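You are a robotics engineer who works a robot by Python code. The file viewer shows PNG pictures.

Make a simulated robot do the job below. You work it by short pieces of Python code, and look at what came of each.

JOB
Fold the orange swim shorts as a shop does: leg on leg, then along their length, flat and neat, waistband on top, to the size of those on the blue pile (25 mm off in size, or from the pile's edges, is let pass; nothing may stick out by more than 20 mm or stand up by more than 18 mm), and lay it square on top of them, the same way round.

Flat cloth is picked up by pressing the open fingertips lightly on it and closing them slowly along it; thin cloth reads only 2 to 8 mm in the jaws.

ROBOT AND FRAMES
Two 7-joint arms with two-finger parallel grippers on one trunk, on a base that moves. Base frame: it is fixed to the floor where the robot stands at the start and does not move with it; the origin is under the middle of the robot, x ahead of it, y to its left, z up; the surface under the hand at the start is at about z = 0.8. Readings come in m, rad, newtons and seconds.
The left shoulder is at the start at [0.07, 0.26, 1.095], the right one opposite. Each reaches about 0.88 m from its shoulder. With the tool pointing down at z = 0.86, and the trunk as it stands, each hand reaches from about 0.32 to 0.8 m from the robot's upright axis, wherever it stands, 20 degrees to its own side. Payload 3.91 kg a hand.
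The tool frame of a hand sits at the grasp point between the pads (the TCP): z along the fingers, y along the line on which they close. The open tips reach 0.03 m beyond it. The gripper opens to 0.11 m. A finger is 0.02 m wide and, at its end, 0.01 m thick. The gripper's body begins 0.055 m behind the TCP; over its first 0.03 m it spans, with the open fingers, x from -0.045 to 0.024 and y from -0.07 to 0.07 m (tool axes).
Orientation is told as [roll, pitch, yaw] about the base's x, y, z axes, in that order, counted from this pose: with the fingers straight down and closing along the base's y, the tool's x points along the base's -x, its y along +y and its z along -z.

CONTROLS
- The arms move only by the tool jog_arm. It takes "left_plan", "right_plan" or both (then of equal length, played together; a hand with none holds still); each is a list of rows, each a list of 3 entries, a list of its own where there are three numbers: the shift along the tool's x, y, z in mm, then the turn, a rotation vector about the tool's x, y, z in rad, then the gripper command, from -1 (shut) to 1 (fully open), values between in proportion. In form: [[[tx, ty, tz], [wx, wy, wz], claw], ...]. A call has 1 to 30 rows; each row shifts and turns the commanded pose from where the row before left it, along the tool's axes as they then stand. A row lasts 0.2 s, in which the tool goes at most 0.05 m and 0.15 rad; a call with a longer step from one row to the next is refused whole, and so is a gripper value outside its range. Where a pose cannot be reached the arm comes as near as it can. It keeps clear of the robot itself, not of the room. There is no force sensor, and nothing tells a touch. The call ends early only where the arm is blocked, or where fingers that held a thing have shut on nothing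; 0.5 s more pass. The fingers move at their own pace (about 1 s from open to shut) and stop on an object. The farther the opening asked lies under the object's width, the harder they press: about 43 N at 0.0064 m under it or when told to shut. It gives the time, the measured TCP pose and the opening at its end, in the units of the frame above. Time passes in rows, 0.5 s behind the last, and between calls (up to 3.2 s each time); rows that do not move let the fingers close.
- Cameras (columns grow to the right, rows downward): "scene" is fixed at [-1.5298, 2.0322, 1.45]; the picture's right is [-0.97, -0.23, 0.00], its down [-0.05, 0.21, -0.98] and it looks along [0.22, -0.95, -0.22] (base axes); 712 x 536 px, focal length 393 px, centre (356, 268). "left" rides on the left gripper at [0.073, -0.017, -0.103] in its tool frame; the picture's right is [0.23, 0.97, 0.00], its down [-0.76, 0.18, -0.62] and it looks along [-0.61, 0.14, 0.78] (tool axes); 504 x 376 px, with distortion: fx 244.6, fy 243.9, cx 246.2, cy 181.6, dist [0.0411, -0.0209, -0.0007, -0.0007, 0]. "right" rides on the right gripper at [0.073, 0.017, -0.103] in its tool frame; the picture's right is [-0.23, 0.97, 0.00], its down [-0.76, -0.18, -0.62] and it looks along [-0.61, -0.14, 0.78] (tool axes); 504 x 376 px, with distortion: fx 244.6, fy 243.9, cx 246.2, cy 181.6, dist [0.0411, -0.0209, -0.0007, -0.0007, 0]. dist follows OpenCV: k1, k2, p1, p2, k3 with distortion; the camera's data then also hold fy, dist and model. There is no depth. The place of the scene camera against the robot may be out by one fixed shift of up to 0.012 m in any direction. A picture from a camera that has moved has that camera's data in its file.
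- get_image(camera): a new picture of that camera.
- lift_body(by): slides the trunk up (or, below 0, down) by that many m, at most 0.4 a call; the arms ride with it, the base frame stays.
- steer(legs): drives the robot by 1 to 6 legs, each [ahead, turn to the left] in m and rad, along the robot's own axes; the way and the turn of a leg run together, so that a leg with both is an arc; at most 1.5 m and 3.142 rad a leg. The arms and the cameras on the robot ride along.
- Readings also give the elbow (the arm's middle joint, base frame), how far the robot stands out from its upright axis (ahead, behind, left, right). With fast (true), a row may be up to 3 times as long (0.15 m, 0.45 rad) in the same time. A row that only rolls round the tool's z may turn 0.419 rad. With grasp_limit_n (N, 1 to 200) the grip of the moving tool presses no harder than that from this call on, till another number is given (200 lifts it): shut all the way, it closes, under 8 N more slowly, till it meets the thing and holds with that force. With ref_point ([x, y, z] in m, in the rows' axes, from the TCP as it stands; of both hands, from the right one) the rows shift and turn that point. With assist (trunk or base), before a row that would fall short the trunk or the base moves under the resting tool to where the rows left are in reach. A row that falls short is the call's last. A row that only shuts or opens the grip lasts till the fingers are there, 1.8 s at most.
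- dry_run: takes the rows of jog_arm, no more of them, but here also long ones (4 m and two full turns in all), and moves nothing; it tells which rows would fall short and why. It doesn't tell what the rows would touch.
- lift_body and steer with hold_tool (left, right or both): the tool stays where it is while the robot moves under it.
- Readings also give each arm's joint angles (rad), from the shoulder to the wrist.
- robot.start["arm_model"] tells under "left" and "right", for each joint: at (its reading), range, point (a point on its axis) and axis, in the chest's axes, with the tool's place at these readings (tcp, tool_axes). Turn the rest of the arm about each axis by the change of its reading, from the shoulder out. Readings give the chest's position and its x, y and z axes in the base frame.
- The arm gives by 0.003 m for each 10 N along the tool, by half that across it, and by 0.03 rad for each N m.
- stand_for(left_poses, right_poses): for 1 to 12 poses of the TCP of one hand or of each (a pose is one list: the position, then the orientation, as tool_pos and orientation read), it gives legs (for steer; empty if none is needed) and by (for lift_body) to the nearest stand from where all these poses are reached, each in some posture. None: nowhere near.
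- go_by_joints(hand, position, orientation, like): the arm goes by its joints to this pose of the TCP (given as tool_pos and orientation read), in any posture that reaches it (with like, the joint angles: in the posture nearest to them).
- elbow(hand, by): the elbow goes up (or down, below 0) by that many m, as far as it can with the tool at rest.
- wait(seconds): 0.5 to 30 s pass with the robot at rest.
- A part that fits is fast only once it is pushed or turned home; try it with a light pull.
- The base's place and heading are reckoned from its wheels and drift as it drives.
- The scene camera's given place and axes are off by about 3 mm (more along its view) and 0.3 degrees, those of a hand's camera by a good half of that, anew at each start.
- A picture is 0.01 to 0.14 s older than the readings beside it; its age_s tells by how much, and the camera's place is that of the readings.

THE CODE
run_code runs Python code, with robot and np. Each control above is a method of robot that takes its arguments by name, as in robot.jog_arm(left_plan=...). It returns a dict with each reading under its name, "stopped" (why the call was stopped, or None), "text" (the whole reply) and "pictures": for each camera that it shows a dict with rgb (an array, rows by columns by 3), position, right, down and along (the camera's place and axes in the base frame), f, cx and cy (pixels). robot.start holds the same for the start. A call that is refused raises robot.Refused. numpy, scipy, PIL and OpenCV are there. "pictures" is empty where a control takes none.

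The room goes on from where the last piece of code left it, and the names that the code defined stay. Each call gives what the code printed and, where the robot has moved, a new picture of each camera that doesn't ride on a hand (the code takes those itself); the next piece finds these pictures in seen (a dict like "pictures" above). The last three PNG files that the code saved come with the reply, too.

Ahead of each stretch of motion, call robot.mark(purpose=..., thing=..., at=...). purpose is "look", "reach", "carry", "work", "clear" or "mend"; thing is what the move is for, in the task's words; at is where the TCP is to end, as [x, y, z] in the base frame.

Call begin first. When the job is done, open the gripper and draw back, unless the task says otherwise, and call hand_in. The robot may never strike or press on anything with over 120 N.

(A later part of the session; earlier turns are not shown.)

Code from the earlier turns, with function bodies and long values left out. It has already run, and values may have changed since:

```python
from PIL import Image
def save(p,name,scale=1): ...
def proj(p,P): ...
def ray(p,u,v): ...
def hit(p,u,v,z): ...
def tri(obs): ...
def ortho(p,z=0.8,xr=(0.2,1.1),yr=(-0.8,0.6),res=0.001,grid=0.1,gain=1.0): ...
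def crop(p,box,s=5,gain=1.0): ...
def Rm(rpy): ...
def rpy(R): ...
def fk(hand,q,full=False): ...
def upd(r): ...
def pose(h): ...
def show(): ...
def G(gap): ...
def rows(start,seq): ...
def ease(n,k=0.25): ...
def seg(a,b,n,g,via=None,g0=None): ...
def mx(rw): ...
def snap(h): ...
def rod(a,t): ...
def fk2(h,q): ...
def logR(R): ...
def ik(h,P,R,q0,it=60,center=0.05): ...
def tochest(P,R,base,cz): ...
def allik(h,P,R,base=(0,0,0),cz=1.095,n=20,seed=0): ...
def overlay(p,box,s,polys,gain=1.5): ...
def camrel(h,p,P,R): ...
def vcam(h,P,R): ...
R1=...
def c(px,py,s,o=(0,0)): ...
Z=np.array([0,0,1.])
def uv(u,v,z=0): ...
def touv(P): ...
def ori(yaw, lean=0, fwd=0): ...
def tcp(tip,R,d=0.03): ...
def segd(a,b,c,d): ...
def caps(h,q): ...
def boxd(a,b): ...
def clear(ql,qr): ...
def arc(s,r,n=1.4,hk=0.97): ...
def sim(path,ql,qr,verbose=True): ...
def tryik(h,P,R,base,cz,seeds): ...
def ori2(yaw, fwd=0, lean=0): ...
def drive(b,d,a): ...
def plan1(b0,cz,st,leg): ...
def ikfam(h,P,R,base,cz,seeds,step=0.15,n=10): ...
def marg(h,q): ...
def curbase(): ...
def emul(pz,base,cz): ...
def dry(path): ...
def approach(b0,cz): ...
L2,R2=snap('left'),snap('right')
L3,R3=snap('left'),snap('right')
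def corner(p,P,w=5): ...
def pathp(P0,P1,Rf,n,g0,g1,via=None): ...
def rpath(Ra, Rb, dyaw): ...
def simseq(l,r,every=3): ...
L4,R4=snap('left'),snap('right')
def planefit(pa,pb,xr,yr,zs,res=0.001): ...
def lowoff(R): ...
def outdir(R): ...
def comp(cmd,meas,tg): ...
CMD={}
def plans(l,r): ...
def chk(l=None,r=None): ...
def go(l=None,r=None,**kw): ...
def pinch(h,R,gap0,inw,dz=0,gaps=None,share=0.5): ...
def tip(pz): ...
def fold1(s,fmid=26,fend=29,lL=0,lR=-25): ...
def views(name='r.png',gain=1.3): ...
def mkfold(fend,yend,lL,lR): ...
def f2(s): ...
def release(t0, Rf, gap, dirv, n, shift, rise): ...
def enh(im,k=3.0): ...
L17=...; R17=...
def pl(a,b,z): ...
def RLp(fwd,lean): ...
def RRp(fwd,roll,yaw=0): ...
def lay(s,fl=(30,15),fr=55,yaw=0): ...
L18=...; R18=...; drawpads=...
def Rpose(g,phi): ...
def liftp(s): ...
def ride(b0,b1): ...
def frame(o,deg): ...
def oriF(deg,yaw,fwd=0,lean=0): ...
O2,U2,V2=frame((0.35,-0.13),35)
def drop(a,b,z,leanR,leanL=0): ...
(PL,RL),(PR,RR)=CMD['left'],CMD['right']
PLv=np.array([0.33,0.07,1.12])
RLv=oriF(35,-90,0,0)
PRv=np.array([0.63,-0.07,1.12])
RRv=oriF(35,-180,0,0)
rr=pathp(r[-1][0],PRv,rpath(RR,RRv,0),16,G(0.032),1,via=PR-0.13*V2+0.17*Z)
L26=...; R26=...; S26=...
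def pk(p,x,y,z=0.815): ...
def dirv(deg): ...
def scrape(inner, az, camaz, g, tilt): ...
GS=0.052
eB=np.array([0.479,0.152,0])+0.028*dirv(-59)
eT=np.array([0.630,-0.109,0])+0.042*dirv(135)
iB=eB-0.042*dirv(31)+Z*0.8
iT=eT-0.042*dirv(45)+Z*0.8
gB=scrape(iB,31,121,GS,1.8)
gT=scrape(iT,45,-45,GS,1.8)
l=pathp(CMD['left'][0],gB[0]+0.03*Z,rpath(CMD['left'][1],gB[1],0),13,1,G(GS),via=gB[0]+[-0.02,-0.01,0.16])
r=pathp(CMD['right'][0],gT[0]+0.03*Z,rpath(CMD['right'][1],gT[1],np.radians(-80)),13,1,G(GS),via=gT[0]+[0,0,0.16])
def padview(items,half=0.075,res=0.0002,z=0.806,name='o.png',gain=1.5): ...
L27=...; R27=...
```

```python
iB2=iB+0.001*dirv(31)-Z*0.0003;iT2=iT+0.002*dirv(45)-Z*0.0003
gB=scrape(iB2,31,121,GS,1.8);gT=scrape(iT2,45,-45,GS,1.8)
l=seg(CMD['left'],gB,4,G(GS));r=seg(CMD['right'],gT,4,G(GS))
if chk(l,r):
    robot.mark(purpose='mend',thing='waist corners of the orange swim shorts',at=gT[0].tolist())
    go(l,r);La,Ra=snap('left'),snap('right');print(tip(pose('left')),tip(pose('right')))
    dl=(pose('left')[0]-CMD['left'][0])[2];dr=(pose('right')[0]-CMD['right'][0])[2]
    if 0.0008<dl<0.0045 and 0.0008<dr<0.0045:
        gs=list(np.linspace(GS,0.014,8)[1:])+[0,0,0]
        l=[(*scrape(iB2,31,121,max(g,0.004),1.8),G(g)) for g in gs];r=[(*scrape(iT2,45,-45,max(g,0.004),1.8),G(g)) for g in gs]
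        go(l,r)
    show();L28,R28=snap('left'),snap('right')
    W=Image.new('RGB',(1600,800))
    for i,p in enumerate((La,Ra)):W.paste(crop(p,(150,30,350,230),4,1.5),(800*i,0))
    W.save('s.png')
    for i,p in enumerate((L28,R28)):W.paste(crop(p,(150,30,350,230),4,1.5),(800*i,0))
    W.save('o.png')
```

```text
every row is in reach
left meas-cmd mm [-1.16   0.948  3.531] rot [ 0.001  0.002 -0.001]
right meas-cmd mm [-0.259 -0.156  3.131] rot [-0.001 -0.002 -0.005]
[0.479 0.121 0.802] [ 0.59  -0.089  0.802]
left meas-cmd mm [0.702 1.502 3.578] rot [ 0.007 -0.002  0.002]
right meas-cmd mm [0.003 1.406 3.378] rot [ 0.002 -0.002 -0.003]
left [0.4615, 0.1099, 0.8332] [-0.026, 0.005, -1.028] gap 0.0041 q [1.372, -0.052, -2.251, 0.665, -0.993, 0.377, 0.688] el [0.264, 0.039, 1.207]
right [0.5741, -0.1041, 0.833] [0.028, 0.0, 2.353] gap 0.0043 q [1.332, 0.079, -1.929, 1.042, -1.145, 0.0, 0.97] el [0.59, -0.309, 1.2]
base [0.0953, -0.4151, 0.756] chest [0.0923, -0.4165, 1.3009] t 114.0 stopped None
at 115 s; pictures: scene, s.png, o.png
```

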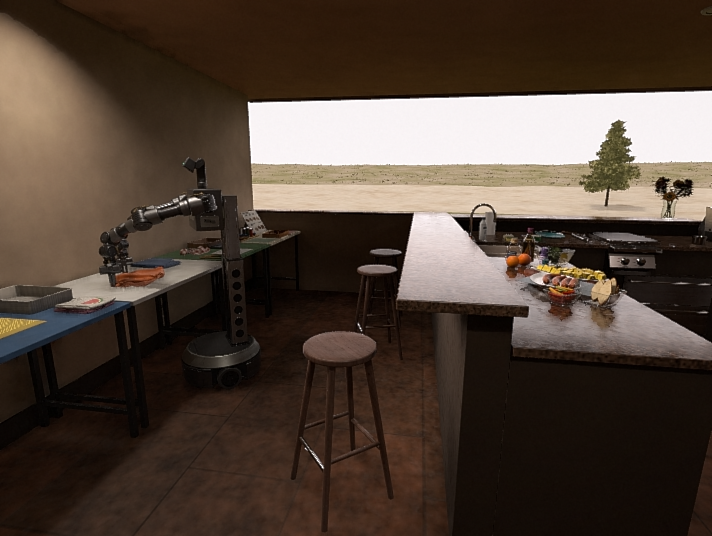

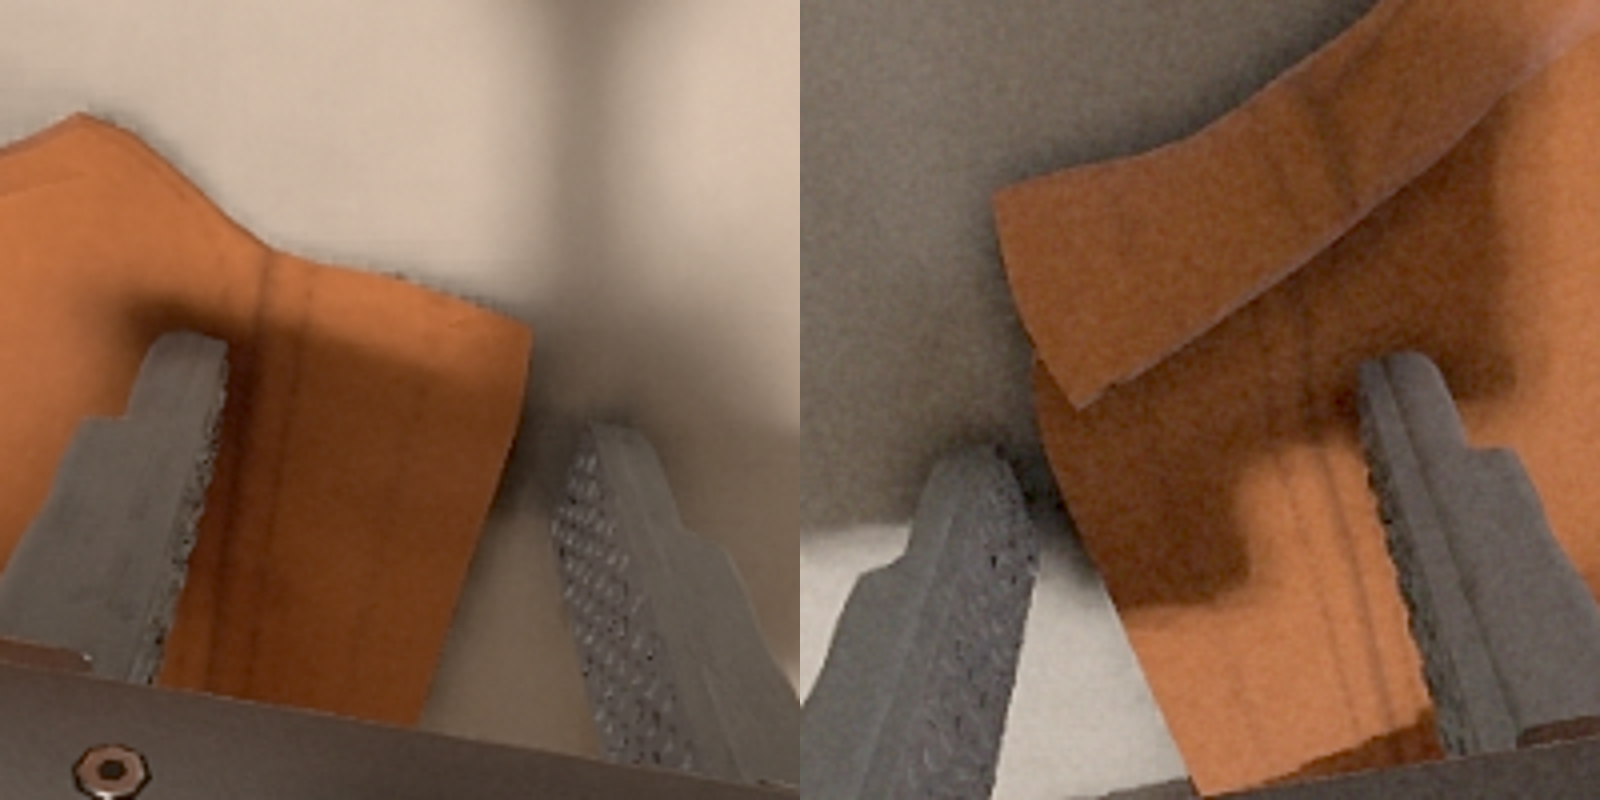

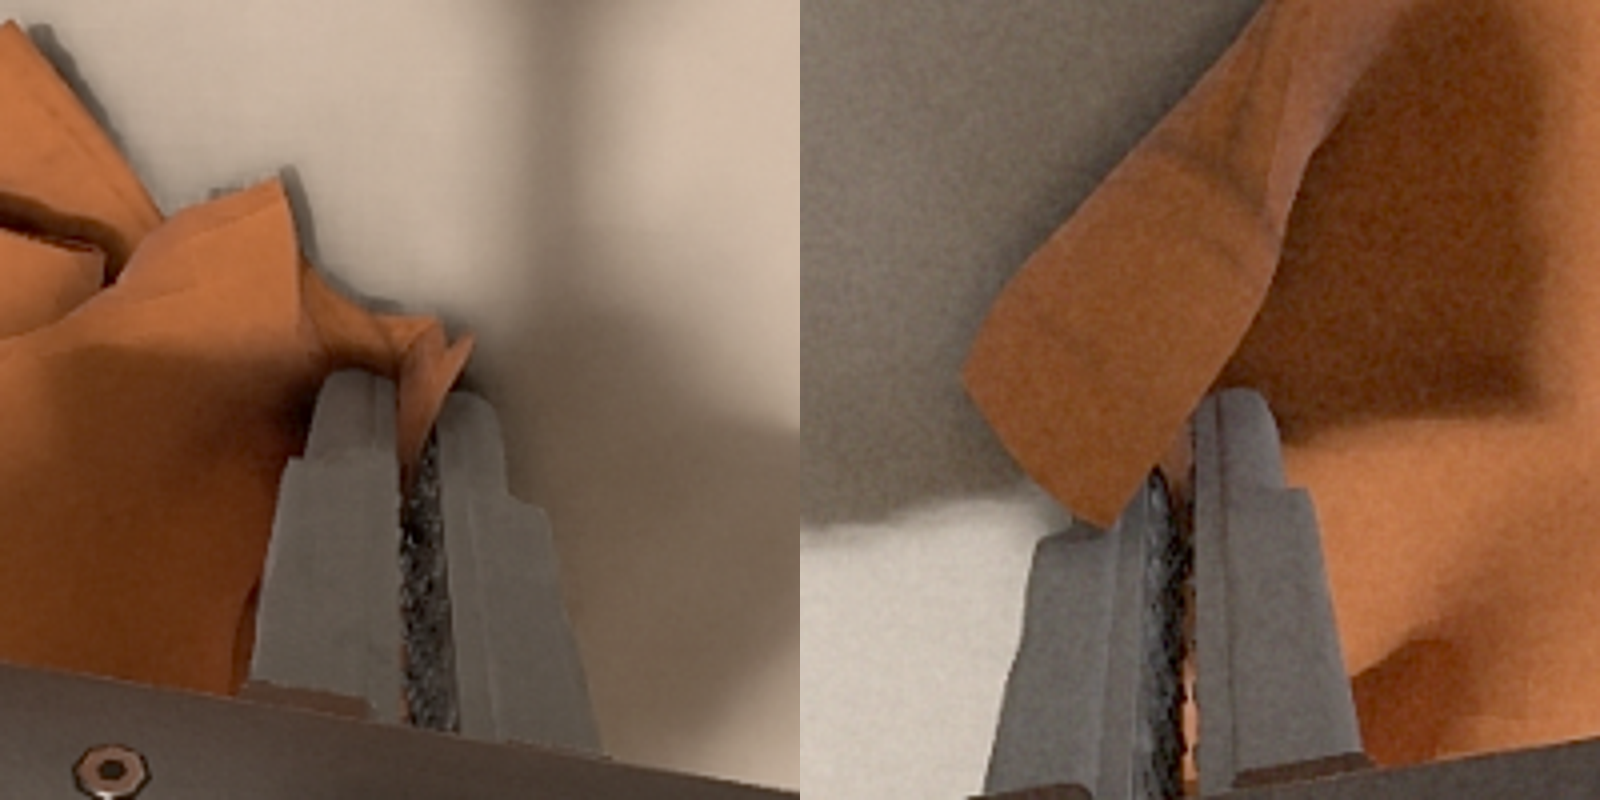

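```python
O3,U3,V3=frame((0.335,-0.09),30)
def hold(side,u,v,z,lean,camrel=None,deg=30,fr=None):
    o,uu,vv=fr or (O3,U3,V3)
    camaz=deg+(90 if side=='left' else -90) if camrel is None else deg+camrel
    x=dirv(camaz);R=np.column_stack([x,np.cross(-Z,x),-Z]);R=rod(vv,-np.radians(lean))@R
    return tcp(o+u*uu+v*vv+z*Z,R),R
topL,topR=hold('left',0.29,0.16,1.14,28),hold('right',0.29,-0.135,1.14,28);print(tip(topL),tip(topR))
def tippath(a,b,n,g,via,dyaw=0,k=1.0):
    Rf=rpath(a[1],b[1],dyaw);return [(tcp(P,R),R,gg) for P,R,gg in pathp(tip(a),tip(b),lambda s:Rf(min(1,k*s)),n,g,g,via=via)]
l=tippath(CMD['left'],topL,14,-1,tip(CMD['left'])+[-0.02,0,0.17],k=1.4);r=tippath(CMD['right'],topR,14,-1,tip(CMD['right'])+[0,-0.01,0.17],k=1.4)
print([round(float(np.linalg.norm(tip(a[:2])-tip(b[:2]))),3) for a,b in zip(l,r)])
print([mx(v) for v in plans(l,r).values()]);simseq(l,r,4)
if chk(l,r):
    robot.mark(purpose='mend',thing='turn the waistband of the orange swim shorts front up',at=topR[0].tolist())
    go(l,r);show();L29,R29,S29=views()
```

```text
[0.506 0.194 1.14 ] [ 0.654 -0.062  1.14 ]
[0.243, 0.245, 0.249, 0.252, 0.256, 0.26, 0.265, 0.269, 0.274, 0.279, 0.284, 0.289, 0.293, 0.295]
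[(np.float64(32.27243563786285), np.float64(0.06056485614611827)), (np.float64(31.57253562829568), np.float64(0.06761772400783689))]
 0 L 0.000 0.00 [ 1.32  0.   -1.94  0.66 -1.16  0.13  0.51] R 0.000 0.00 [ 1.32  0.12 -1.87  1.11 -1.18 -0.07  1.  ] arm 0.138 chest 0.242
 4 L 0.000 0.00 [ 1.5   0.29 -1.81  1.33 -1.15 -0.16  0.81] R 0.000 0.00 [ 1.57  0.2  -1.94  1.57 -1.2  -0.21  1.46] arm 0.169 chest 0.278
 8 L 0.000 0.00 [ 1.69  0.41 -1.79  1.58 -1.12 -0.26  0.91] R 0.000 0.00 [ 1.85  0.17 -2.02  1.76 -1.22 -0.25  1.79] arm 0.184 chest 0.260
12 L 0.000 0.00 [ 1.87  0.36 -1.82  1.37 -1.14 -0.04  0.8 ] R 0.000 0.00 [ 2.04  0.17 -2.02  1.61 -1.23 -0.04  1.64] arm 0.199 chest 0.250
13 L 0.000 0.00 [ 1.89  0.35 -1.83  1.33 -1.14 -0.01  0.78] R 0.000 0.00 [ 2.05  0.17 -2.02  1.58 -1.23 -0.02  1.62] arm 0.200 chest 0.249
every row is in reach
left meas-cmd mm [0.45  0.178 0.112] rot [ 0.002  0.001 -0.002]
right meas-cmd mm [ 0.25  -0.144  0.712] rot [ 0.003  0.    -0.003]
left [0.4944, 0.1867, 1.1666] [0.489, 0.002, -1.049] gap 0.0041 q [1.934, 0.346, -1.92, 1.349, -1.079, 0.031, 0.815] el [0.151, 0.132, 1.421]
right [0.6417, -0.0691, 1.1672] [-0.49, -0.003, 2.091] gap 0.0041 q [2.026, 0.171, -1.976, 1.559, -1.265, -0.038, 1.597] el [0.598, -0.35, 1.456]
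base [0.0953, -0.4151, 0.757] chest [0.0935, -0.4157, 1.3005] t 117.7 stopped None
at 119 s; pictures: scene, r.png, s.png
```

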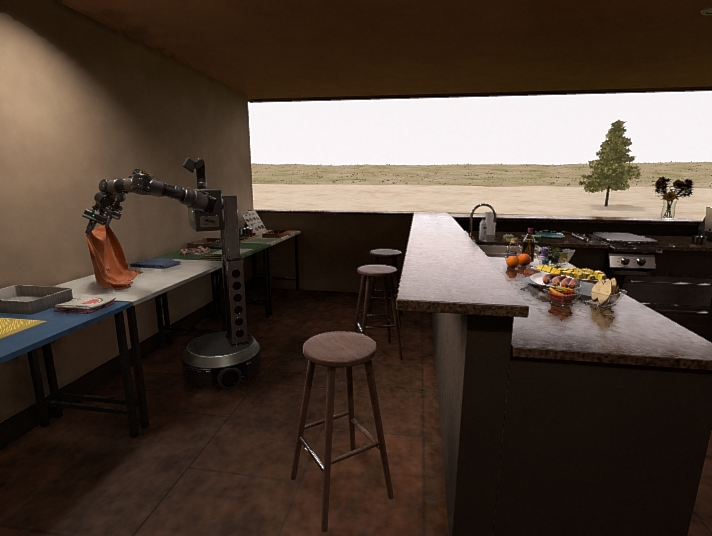

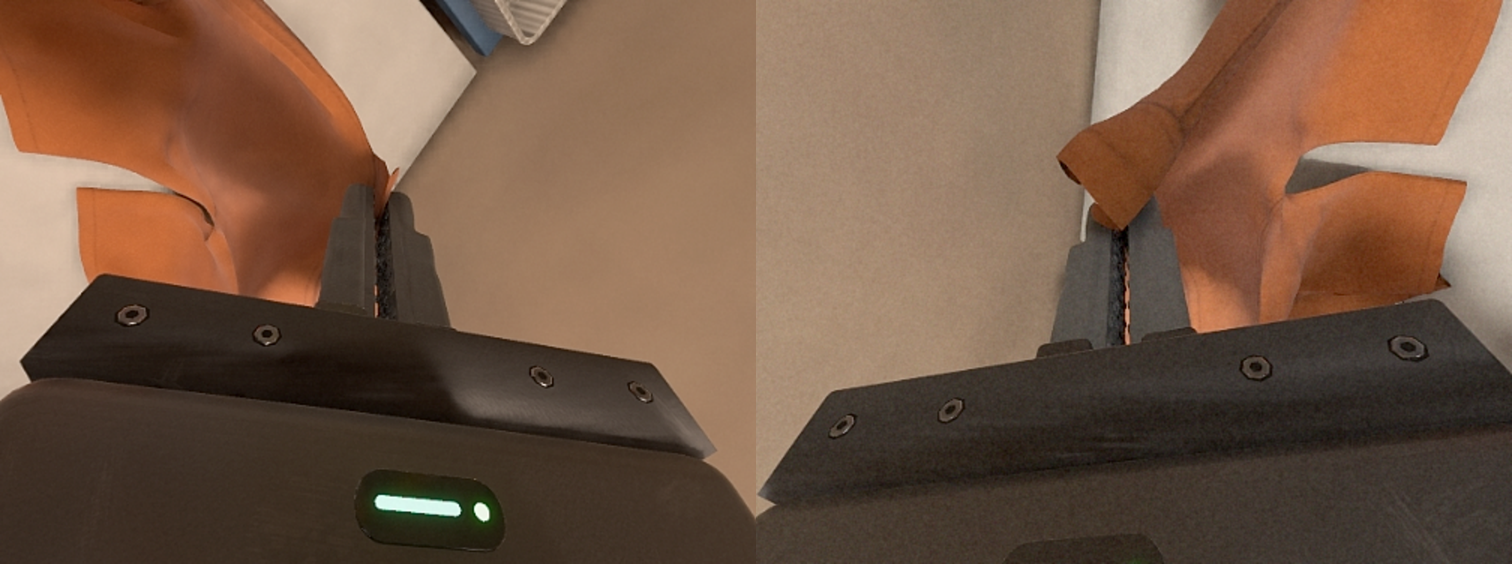

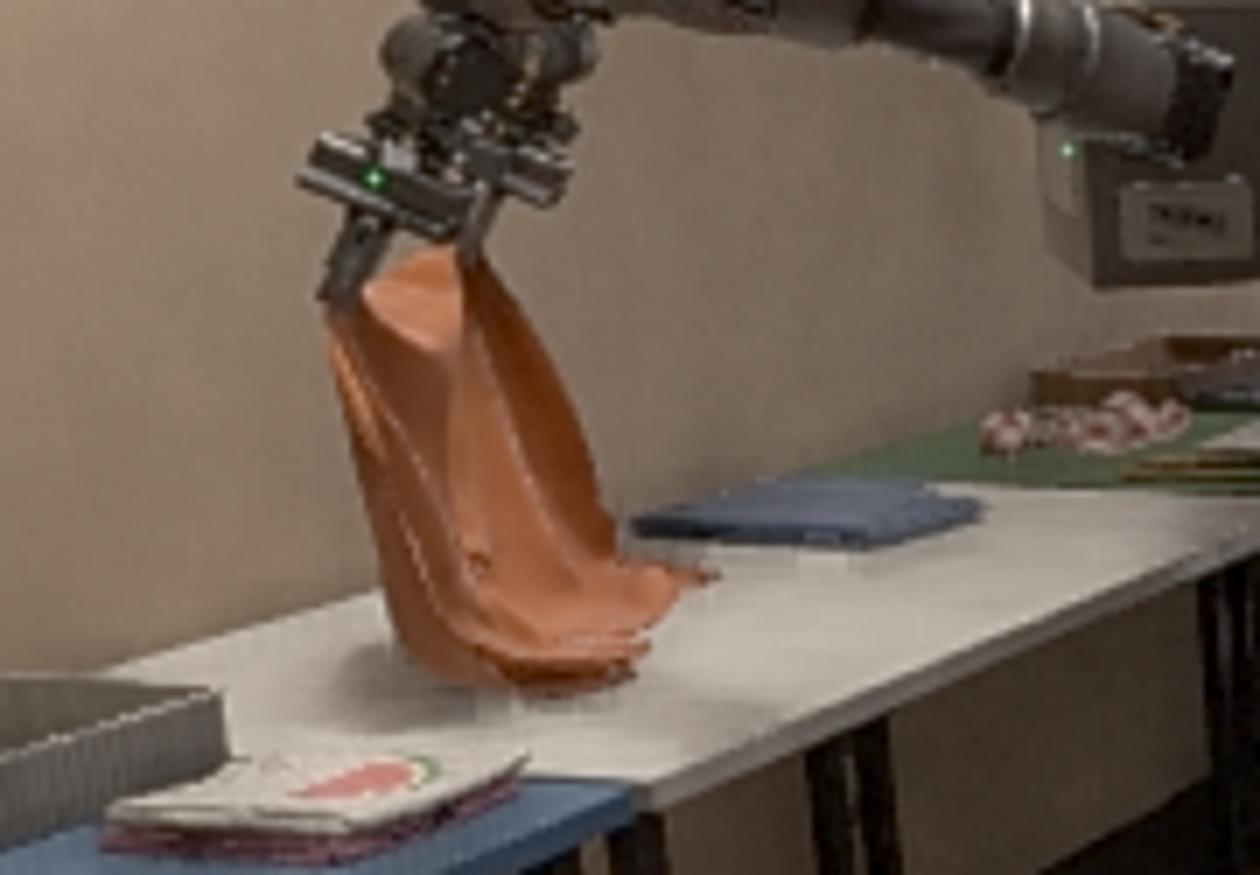

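```python
L,R,S=views()
show()
import inspect
print(O3,U3,V3)
```

```text
left [0.4944, 0.1867, 1.1666] [0.489, 0.002, -1.049] gap 0.0041 q [1.934, 0.346, -1.92, 1.349, -1.079, 0.031, 0.815] el [0.151, 0.132, 1.421]
right [0.6417, -0.0691, 1.1672] [-0.49, -0.003, 2.091] gap 0.0041 q [2.026, 0.171, -1.976, 1.559, -1.265, -0.038, 1.597] el [0.598, -0.35, 1.456]
base [0.0953, -0.4151, 0.757] chest [0.0935, -0.4157, 1.3005] t 117.7 stopped None
[ 0.335 -0.09   0.   ] [0.866 0.5   0.   ] [-0.5    0.866  0.   ]
at 119 s; pictures: r.png, s.png
```

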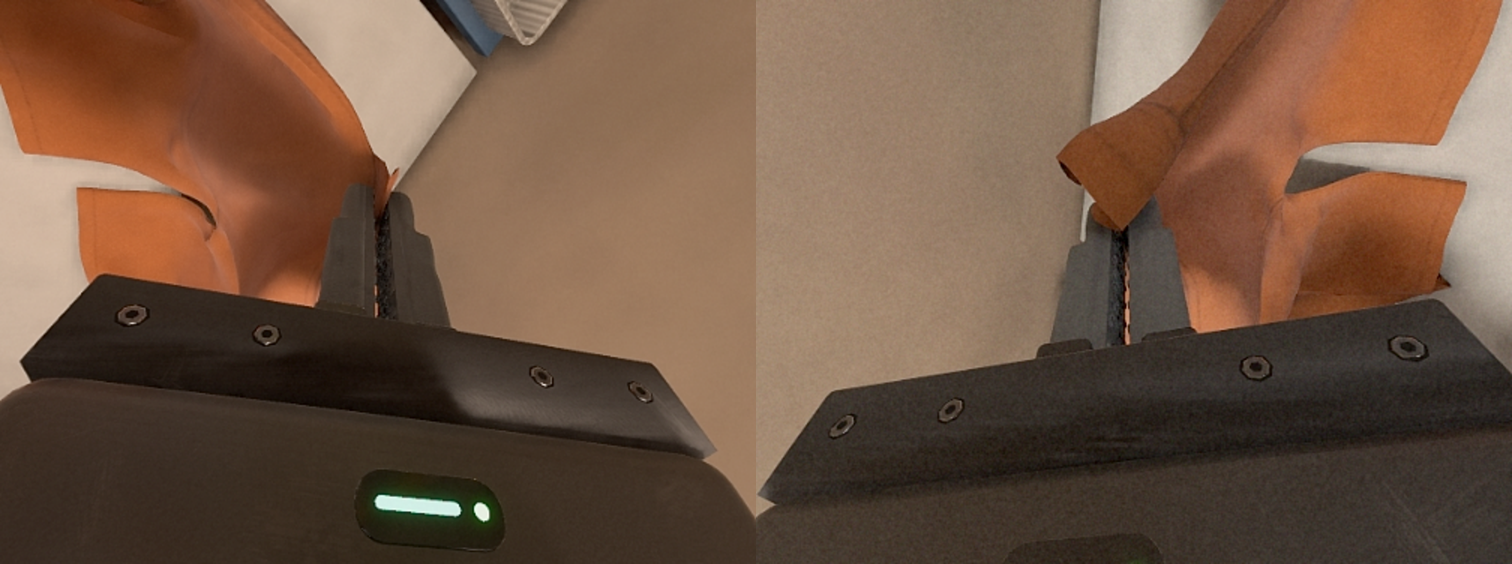

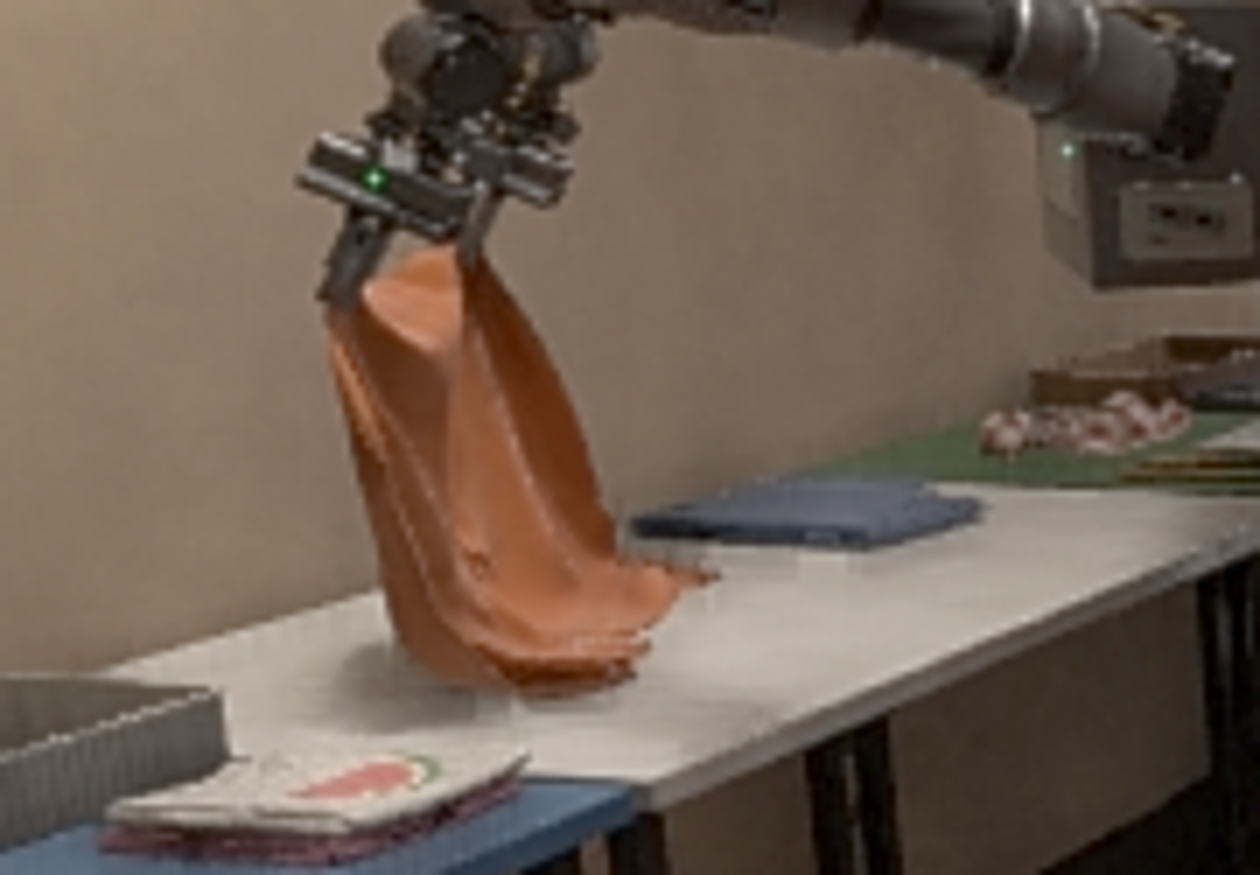

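```python
S0=robot.start['pictures']['scene']
a=ortho(L,0.802,(0.1,0.95),(-0.7,0.5),0.0015);b=ortho(R,0.802,(0.1,0.95),(-0.7,0.5),0.0015)
im=Image.new('RGB',(a.width*2,a.height));im.paste(a,(0,0));im.paste(b,(a.width,0));im.save('o.png')
ims=[ortho(robot.start['pictures'][c],0.802,(0.1,0.95),(-0.7,0.5),0.0015) for c in ('left','right')]
im=Image.new('RGB',(a.width*2,a.height));im.paste(ims[0],(0,0));im.paste(ims[1],(a.width,0));im.save('o0.png')
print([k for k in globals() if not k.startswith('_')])
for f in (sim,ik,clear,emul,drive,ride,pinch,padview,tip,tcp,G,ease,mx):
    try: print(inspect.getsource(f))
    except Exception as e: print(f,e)
```

```text
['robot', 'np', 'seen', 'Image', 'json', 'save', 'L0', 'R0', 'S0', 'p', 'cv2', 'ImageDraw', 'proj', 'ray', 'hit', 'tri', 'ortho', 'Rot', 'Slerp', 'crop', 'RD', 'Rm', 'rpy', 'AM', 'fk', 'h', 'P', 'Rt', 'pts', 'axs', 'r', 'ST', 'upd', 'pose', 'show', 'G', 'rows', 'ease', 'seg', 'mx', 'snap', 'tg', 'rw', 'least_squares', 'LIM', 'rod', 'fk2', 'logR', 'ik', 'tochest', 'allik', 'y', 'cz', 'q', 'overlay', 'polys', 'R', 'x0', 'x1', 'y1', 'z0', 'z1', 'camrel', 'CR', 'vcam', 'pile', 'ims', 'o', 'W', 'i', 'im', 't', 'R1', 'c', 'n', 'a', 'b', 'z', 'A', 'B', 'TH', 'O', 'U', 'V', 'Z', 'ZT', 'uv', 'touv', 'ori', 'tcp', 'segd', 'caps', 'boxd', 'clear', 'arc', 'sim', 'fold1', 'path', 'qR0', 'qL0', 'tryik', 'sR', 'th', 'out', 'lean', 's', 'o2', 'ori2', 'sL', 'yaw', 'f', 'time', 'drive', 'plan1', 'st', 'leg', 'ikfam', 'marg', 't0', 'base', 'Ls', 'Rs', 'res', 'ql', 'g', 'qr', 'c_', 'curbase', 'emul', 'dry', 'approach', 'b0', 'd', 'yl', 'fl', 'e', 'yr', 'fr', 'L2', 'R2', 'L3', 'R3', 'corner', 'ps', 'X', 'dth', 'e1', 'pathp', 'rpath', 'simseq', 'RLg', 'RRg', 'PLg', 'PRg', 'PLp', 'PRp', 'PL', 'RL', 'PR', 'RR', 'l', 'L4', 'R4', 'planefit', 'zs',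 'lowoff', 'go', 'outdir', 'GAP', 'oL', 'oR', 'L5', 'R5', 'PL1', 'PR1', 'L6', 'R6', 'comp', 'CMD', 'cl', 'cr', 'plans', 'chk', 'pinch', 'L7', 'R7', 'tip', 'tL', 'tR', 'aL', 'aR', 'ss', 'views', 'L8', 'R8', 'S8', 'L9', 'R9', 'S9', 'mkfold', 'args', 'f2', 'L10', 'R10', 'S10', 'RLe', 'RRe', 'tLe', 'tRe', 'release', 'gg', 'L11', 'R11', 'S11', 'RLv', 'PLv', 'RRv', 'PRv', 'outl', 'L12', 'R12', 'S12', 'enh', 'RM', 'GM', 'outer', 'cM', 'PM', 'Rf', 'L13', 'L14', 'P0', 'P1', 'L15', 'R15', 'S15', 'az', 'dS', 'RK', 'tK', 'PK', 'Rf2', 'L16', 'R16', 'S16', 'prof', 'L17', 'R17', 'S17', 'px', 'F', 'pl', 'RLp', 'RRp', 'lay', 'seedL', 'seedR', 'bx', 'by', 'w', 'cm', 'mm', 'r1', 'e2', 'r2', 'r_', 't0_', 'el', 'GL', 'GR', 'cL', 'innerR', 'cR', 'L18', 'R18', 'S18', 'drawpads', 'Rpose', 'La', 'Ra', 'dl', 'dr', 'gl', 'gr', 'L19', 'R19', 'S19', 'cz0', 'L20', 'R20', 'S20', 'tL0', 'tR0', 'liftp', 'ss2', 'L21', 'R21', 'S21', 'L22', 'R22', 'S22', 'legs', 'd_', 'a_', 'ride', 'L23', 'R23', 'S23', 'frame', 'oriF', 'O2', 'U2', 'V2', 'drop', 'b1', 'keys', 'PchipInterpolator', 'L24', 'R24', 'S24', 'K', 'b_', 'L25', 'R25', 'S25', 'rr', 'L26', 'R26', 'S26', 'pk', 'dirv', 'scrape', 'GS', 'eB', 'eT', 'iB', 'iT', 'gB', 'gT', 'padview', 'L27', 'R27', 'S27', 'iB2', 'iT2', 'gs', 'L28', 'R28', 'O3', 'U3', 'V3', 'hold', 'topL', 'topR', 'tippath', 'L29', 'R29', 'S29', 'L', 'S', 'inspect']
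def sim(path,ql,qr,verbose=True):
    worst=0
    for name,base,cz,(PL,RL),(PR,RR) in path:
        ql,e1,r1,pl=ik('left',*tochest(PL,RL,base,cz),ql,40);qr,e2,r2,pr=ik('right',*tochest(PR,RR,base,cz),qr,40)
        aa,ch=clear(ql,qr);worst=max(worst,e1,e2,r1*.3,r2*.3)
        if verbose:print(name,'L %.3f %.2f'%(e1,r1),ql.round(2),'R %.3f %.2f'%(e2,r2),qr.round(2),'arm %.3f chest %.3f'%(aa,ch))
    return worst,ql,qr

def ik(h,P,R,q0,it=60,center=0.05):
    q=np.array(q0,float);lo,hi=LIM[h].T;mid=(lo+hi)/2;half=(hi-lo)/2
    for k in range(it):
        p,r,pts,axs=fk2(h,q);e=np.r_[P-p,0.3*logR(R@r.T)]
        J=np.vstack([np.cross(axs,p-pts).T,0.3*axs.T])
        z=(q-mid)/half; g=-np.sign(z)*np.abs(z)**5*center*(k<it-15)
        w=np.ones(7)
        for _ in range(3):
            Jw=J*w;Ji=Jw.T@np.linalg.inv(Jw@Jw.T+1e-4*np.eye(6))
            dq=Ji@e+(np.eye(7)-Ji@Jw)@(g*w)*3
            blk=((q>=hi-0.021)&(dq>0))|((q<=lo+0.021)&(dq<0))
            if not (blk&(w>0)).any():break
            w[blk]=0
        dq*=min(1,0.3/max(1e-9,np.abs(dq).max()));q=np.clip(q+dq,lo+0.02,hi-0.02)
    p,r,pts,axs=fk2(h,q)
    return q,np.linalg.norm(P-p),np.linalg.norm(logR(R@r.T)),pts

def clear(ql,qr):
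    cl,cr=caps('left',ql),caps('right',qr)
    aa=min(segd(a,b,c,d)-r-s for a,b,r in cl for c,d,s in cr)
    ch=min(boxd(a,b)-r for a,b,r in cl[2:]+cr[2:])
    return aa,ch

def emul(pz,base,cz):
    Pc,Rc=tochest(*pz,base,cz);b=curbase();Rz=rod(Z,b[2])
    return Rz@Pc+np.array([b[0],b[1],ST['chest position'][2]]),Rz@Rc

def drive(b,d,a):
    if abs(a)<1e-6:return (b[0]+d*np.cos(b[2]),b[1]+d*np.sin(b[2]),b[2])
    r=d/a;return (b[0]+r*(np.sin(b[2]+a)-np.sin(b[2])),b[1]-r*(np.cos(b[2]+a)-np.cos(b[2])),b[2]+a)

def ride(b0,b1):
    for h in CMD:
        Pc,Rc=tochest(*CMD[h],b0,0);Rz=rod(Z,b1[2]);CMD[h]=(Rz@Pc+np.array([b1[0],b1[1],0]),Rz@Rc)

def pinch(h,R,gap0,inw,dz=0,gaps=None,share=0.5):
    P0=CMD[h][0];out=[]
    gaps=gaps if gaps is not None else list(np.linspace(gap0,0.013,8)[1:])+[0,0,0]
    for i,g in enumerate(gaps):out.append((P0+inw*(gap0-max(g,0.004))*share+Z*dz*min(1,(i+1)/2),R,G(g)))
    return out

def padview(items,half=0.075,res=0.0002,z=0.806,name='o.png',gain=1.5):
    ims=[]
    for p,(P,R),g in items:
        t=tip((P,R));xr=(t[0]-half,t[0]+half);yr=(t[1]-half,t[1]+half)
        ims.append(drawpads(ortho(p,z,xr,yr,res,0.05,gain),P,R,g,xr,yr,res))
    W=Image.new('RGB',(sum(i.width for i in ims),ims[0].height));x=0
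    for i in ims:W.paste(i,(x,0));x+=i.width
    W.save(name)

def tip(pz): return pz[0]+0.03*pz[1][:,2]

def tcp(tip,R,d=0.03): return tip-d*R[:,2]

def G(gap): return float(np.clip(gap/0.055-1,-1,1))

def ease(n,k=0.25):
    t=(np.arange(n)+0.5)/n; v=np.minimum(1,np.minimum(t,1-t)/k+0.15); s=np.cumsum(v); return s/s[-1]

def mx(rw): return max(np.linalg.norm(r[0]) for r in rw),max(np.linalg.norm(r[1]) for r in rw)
at 119 s; pictures: o.png, o0.png
```

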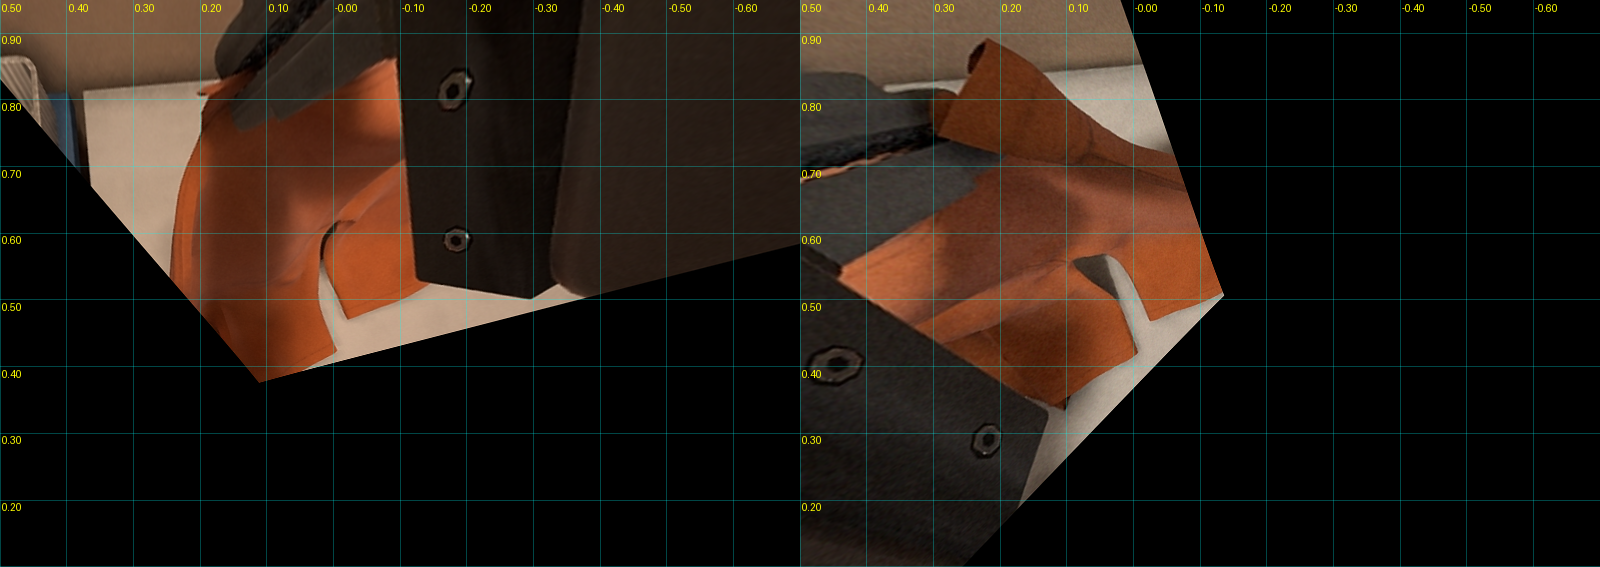

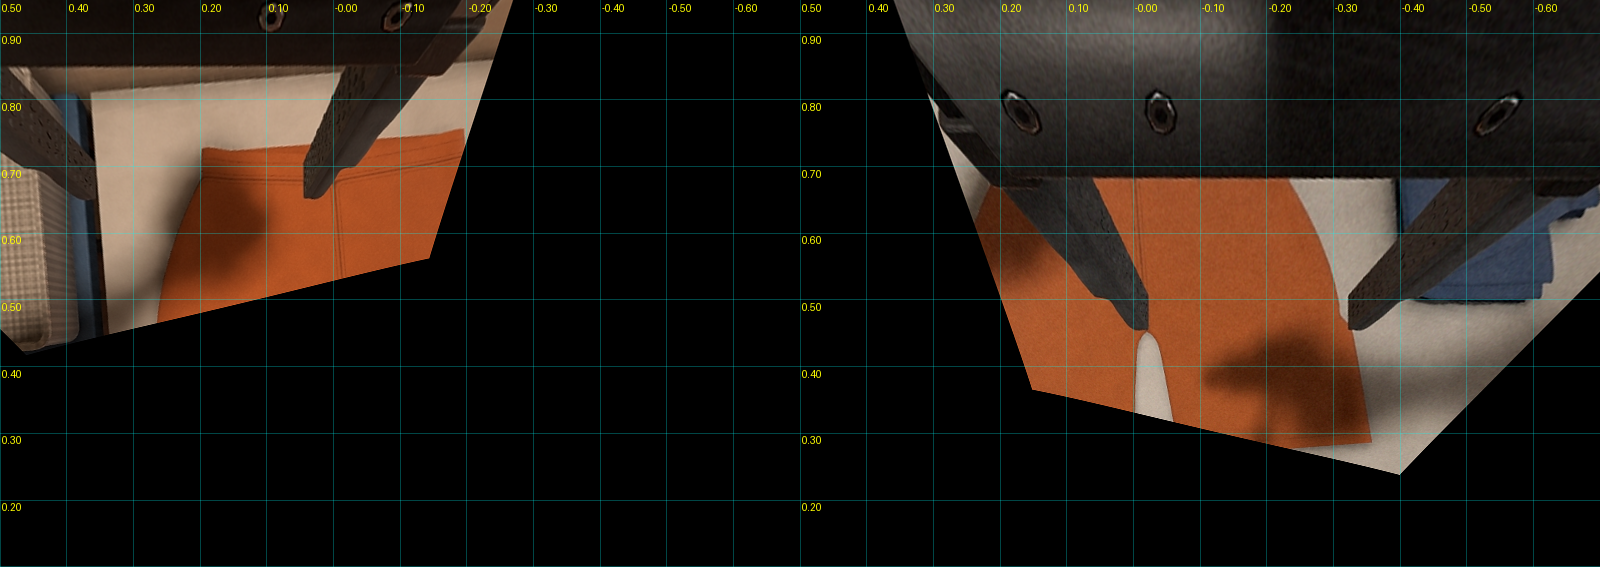

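```python
def tile(ps,name,s=1.5,gain=1.3,cols=2):
    ims=[crop(p,(0,0,504,376),1,gain).resize((int(504*s),int(376*s)),Image.BICUBIC) for p in ps]
    W=Image.new('RGB',(ims[0].width*cols,ims[0].height*((len(ims)+cols-1)//cols)))
    for i,m in enumerate(ims):W.paste(m,((i%cols)*m.width,(i//cols)*m.height))
    W.save(name)
tile([L2,R2,R1 if isinstance(R1,dict) else R3,R4],'a.png')
tile([L17,R17,L26,R26],'b.png')
tile([L18,R18,L27,R27],'c.png')
```

```text
at 119 s; pictures: a.png, b.png, c.png
```

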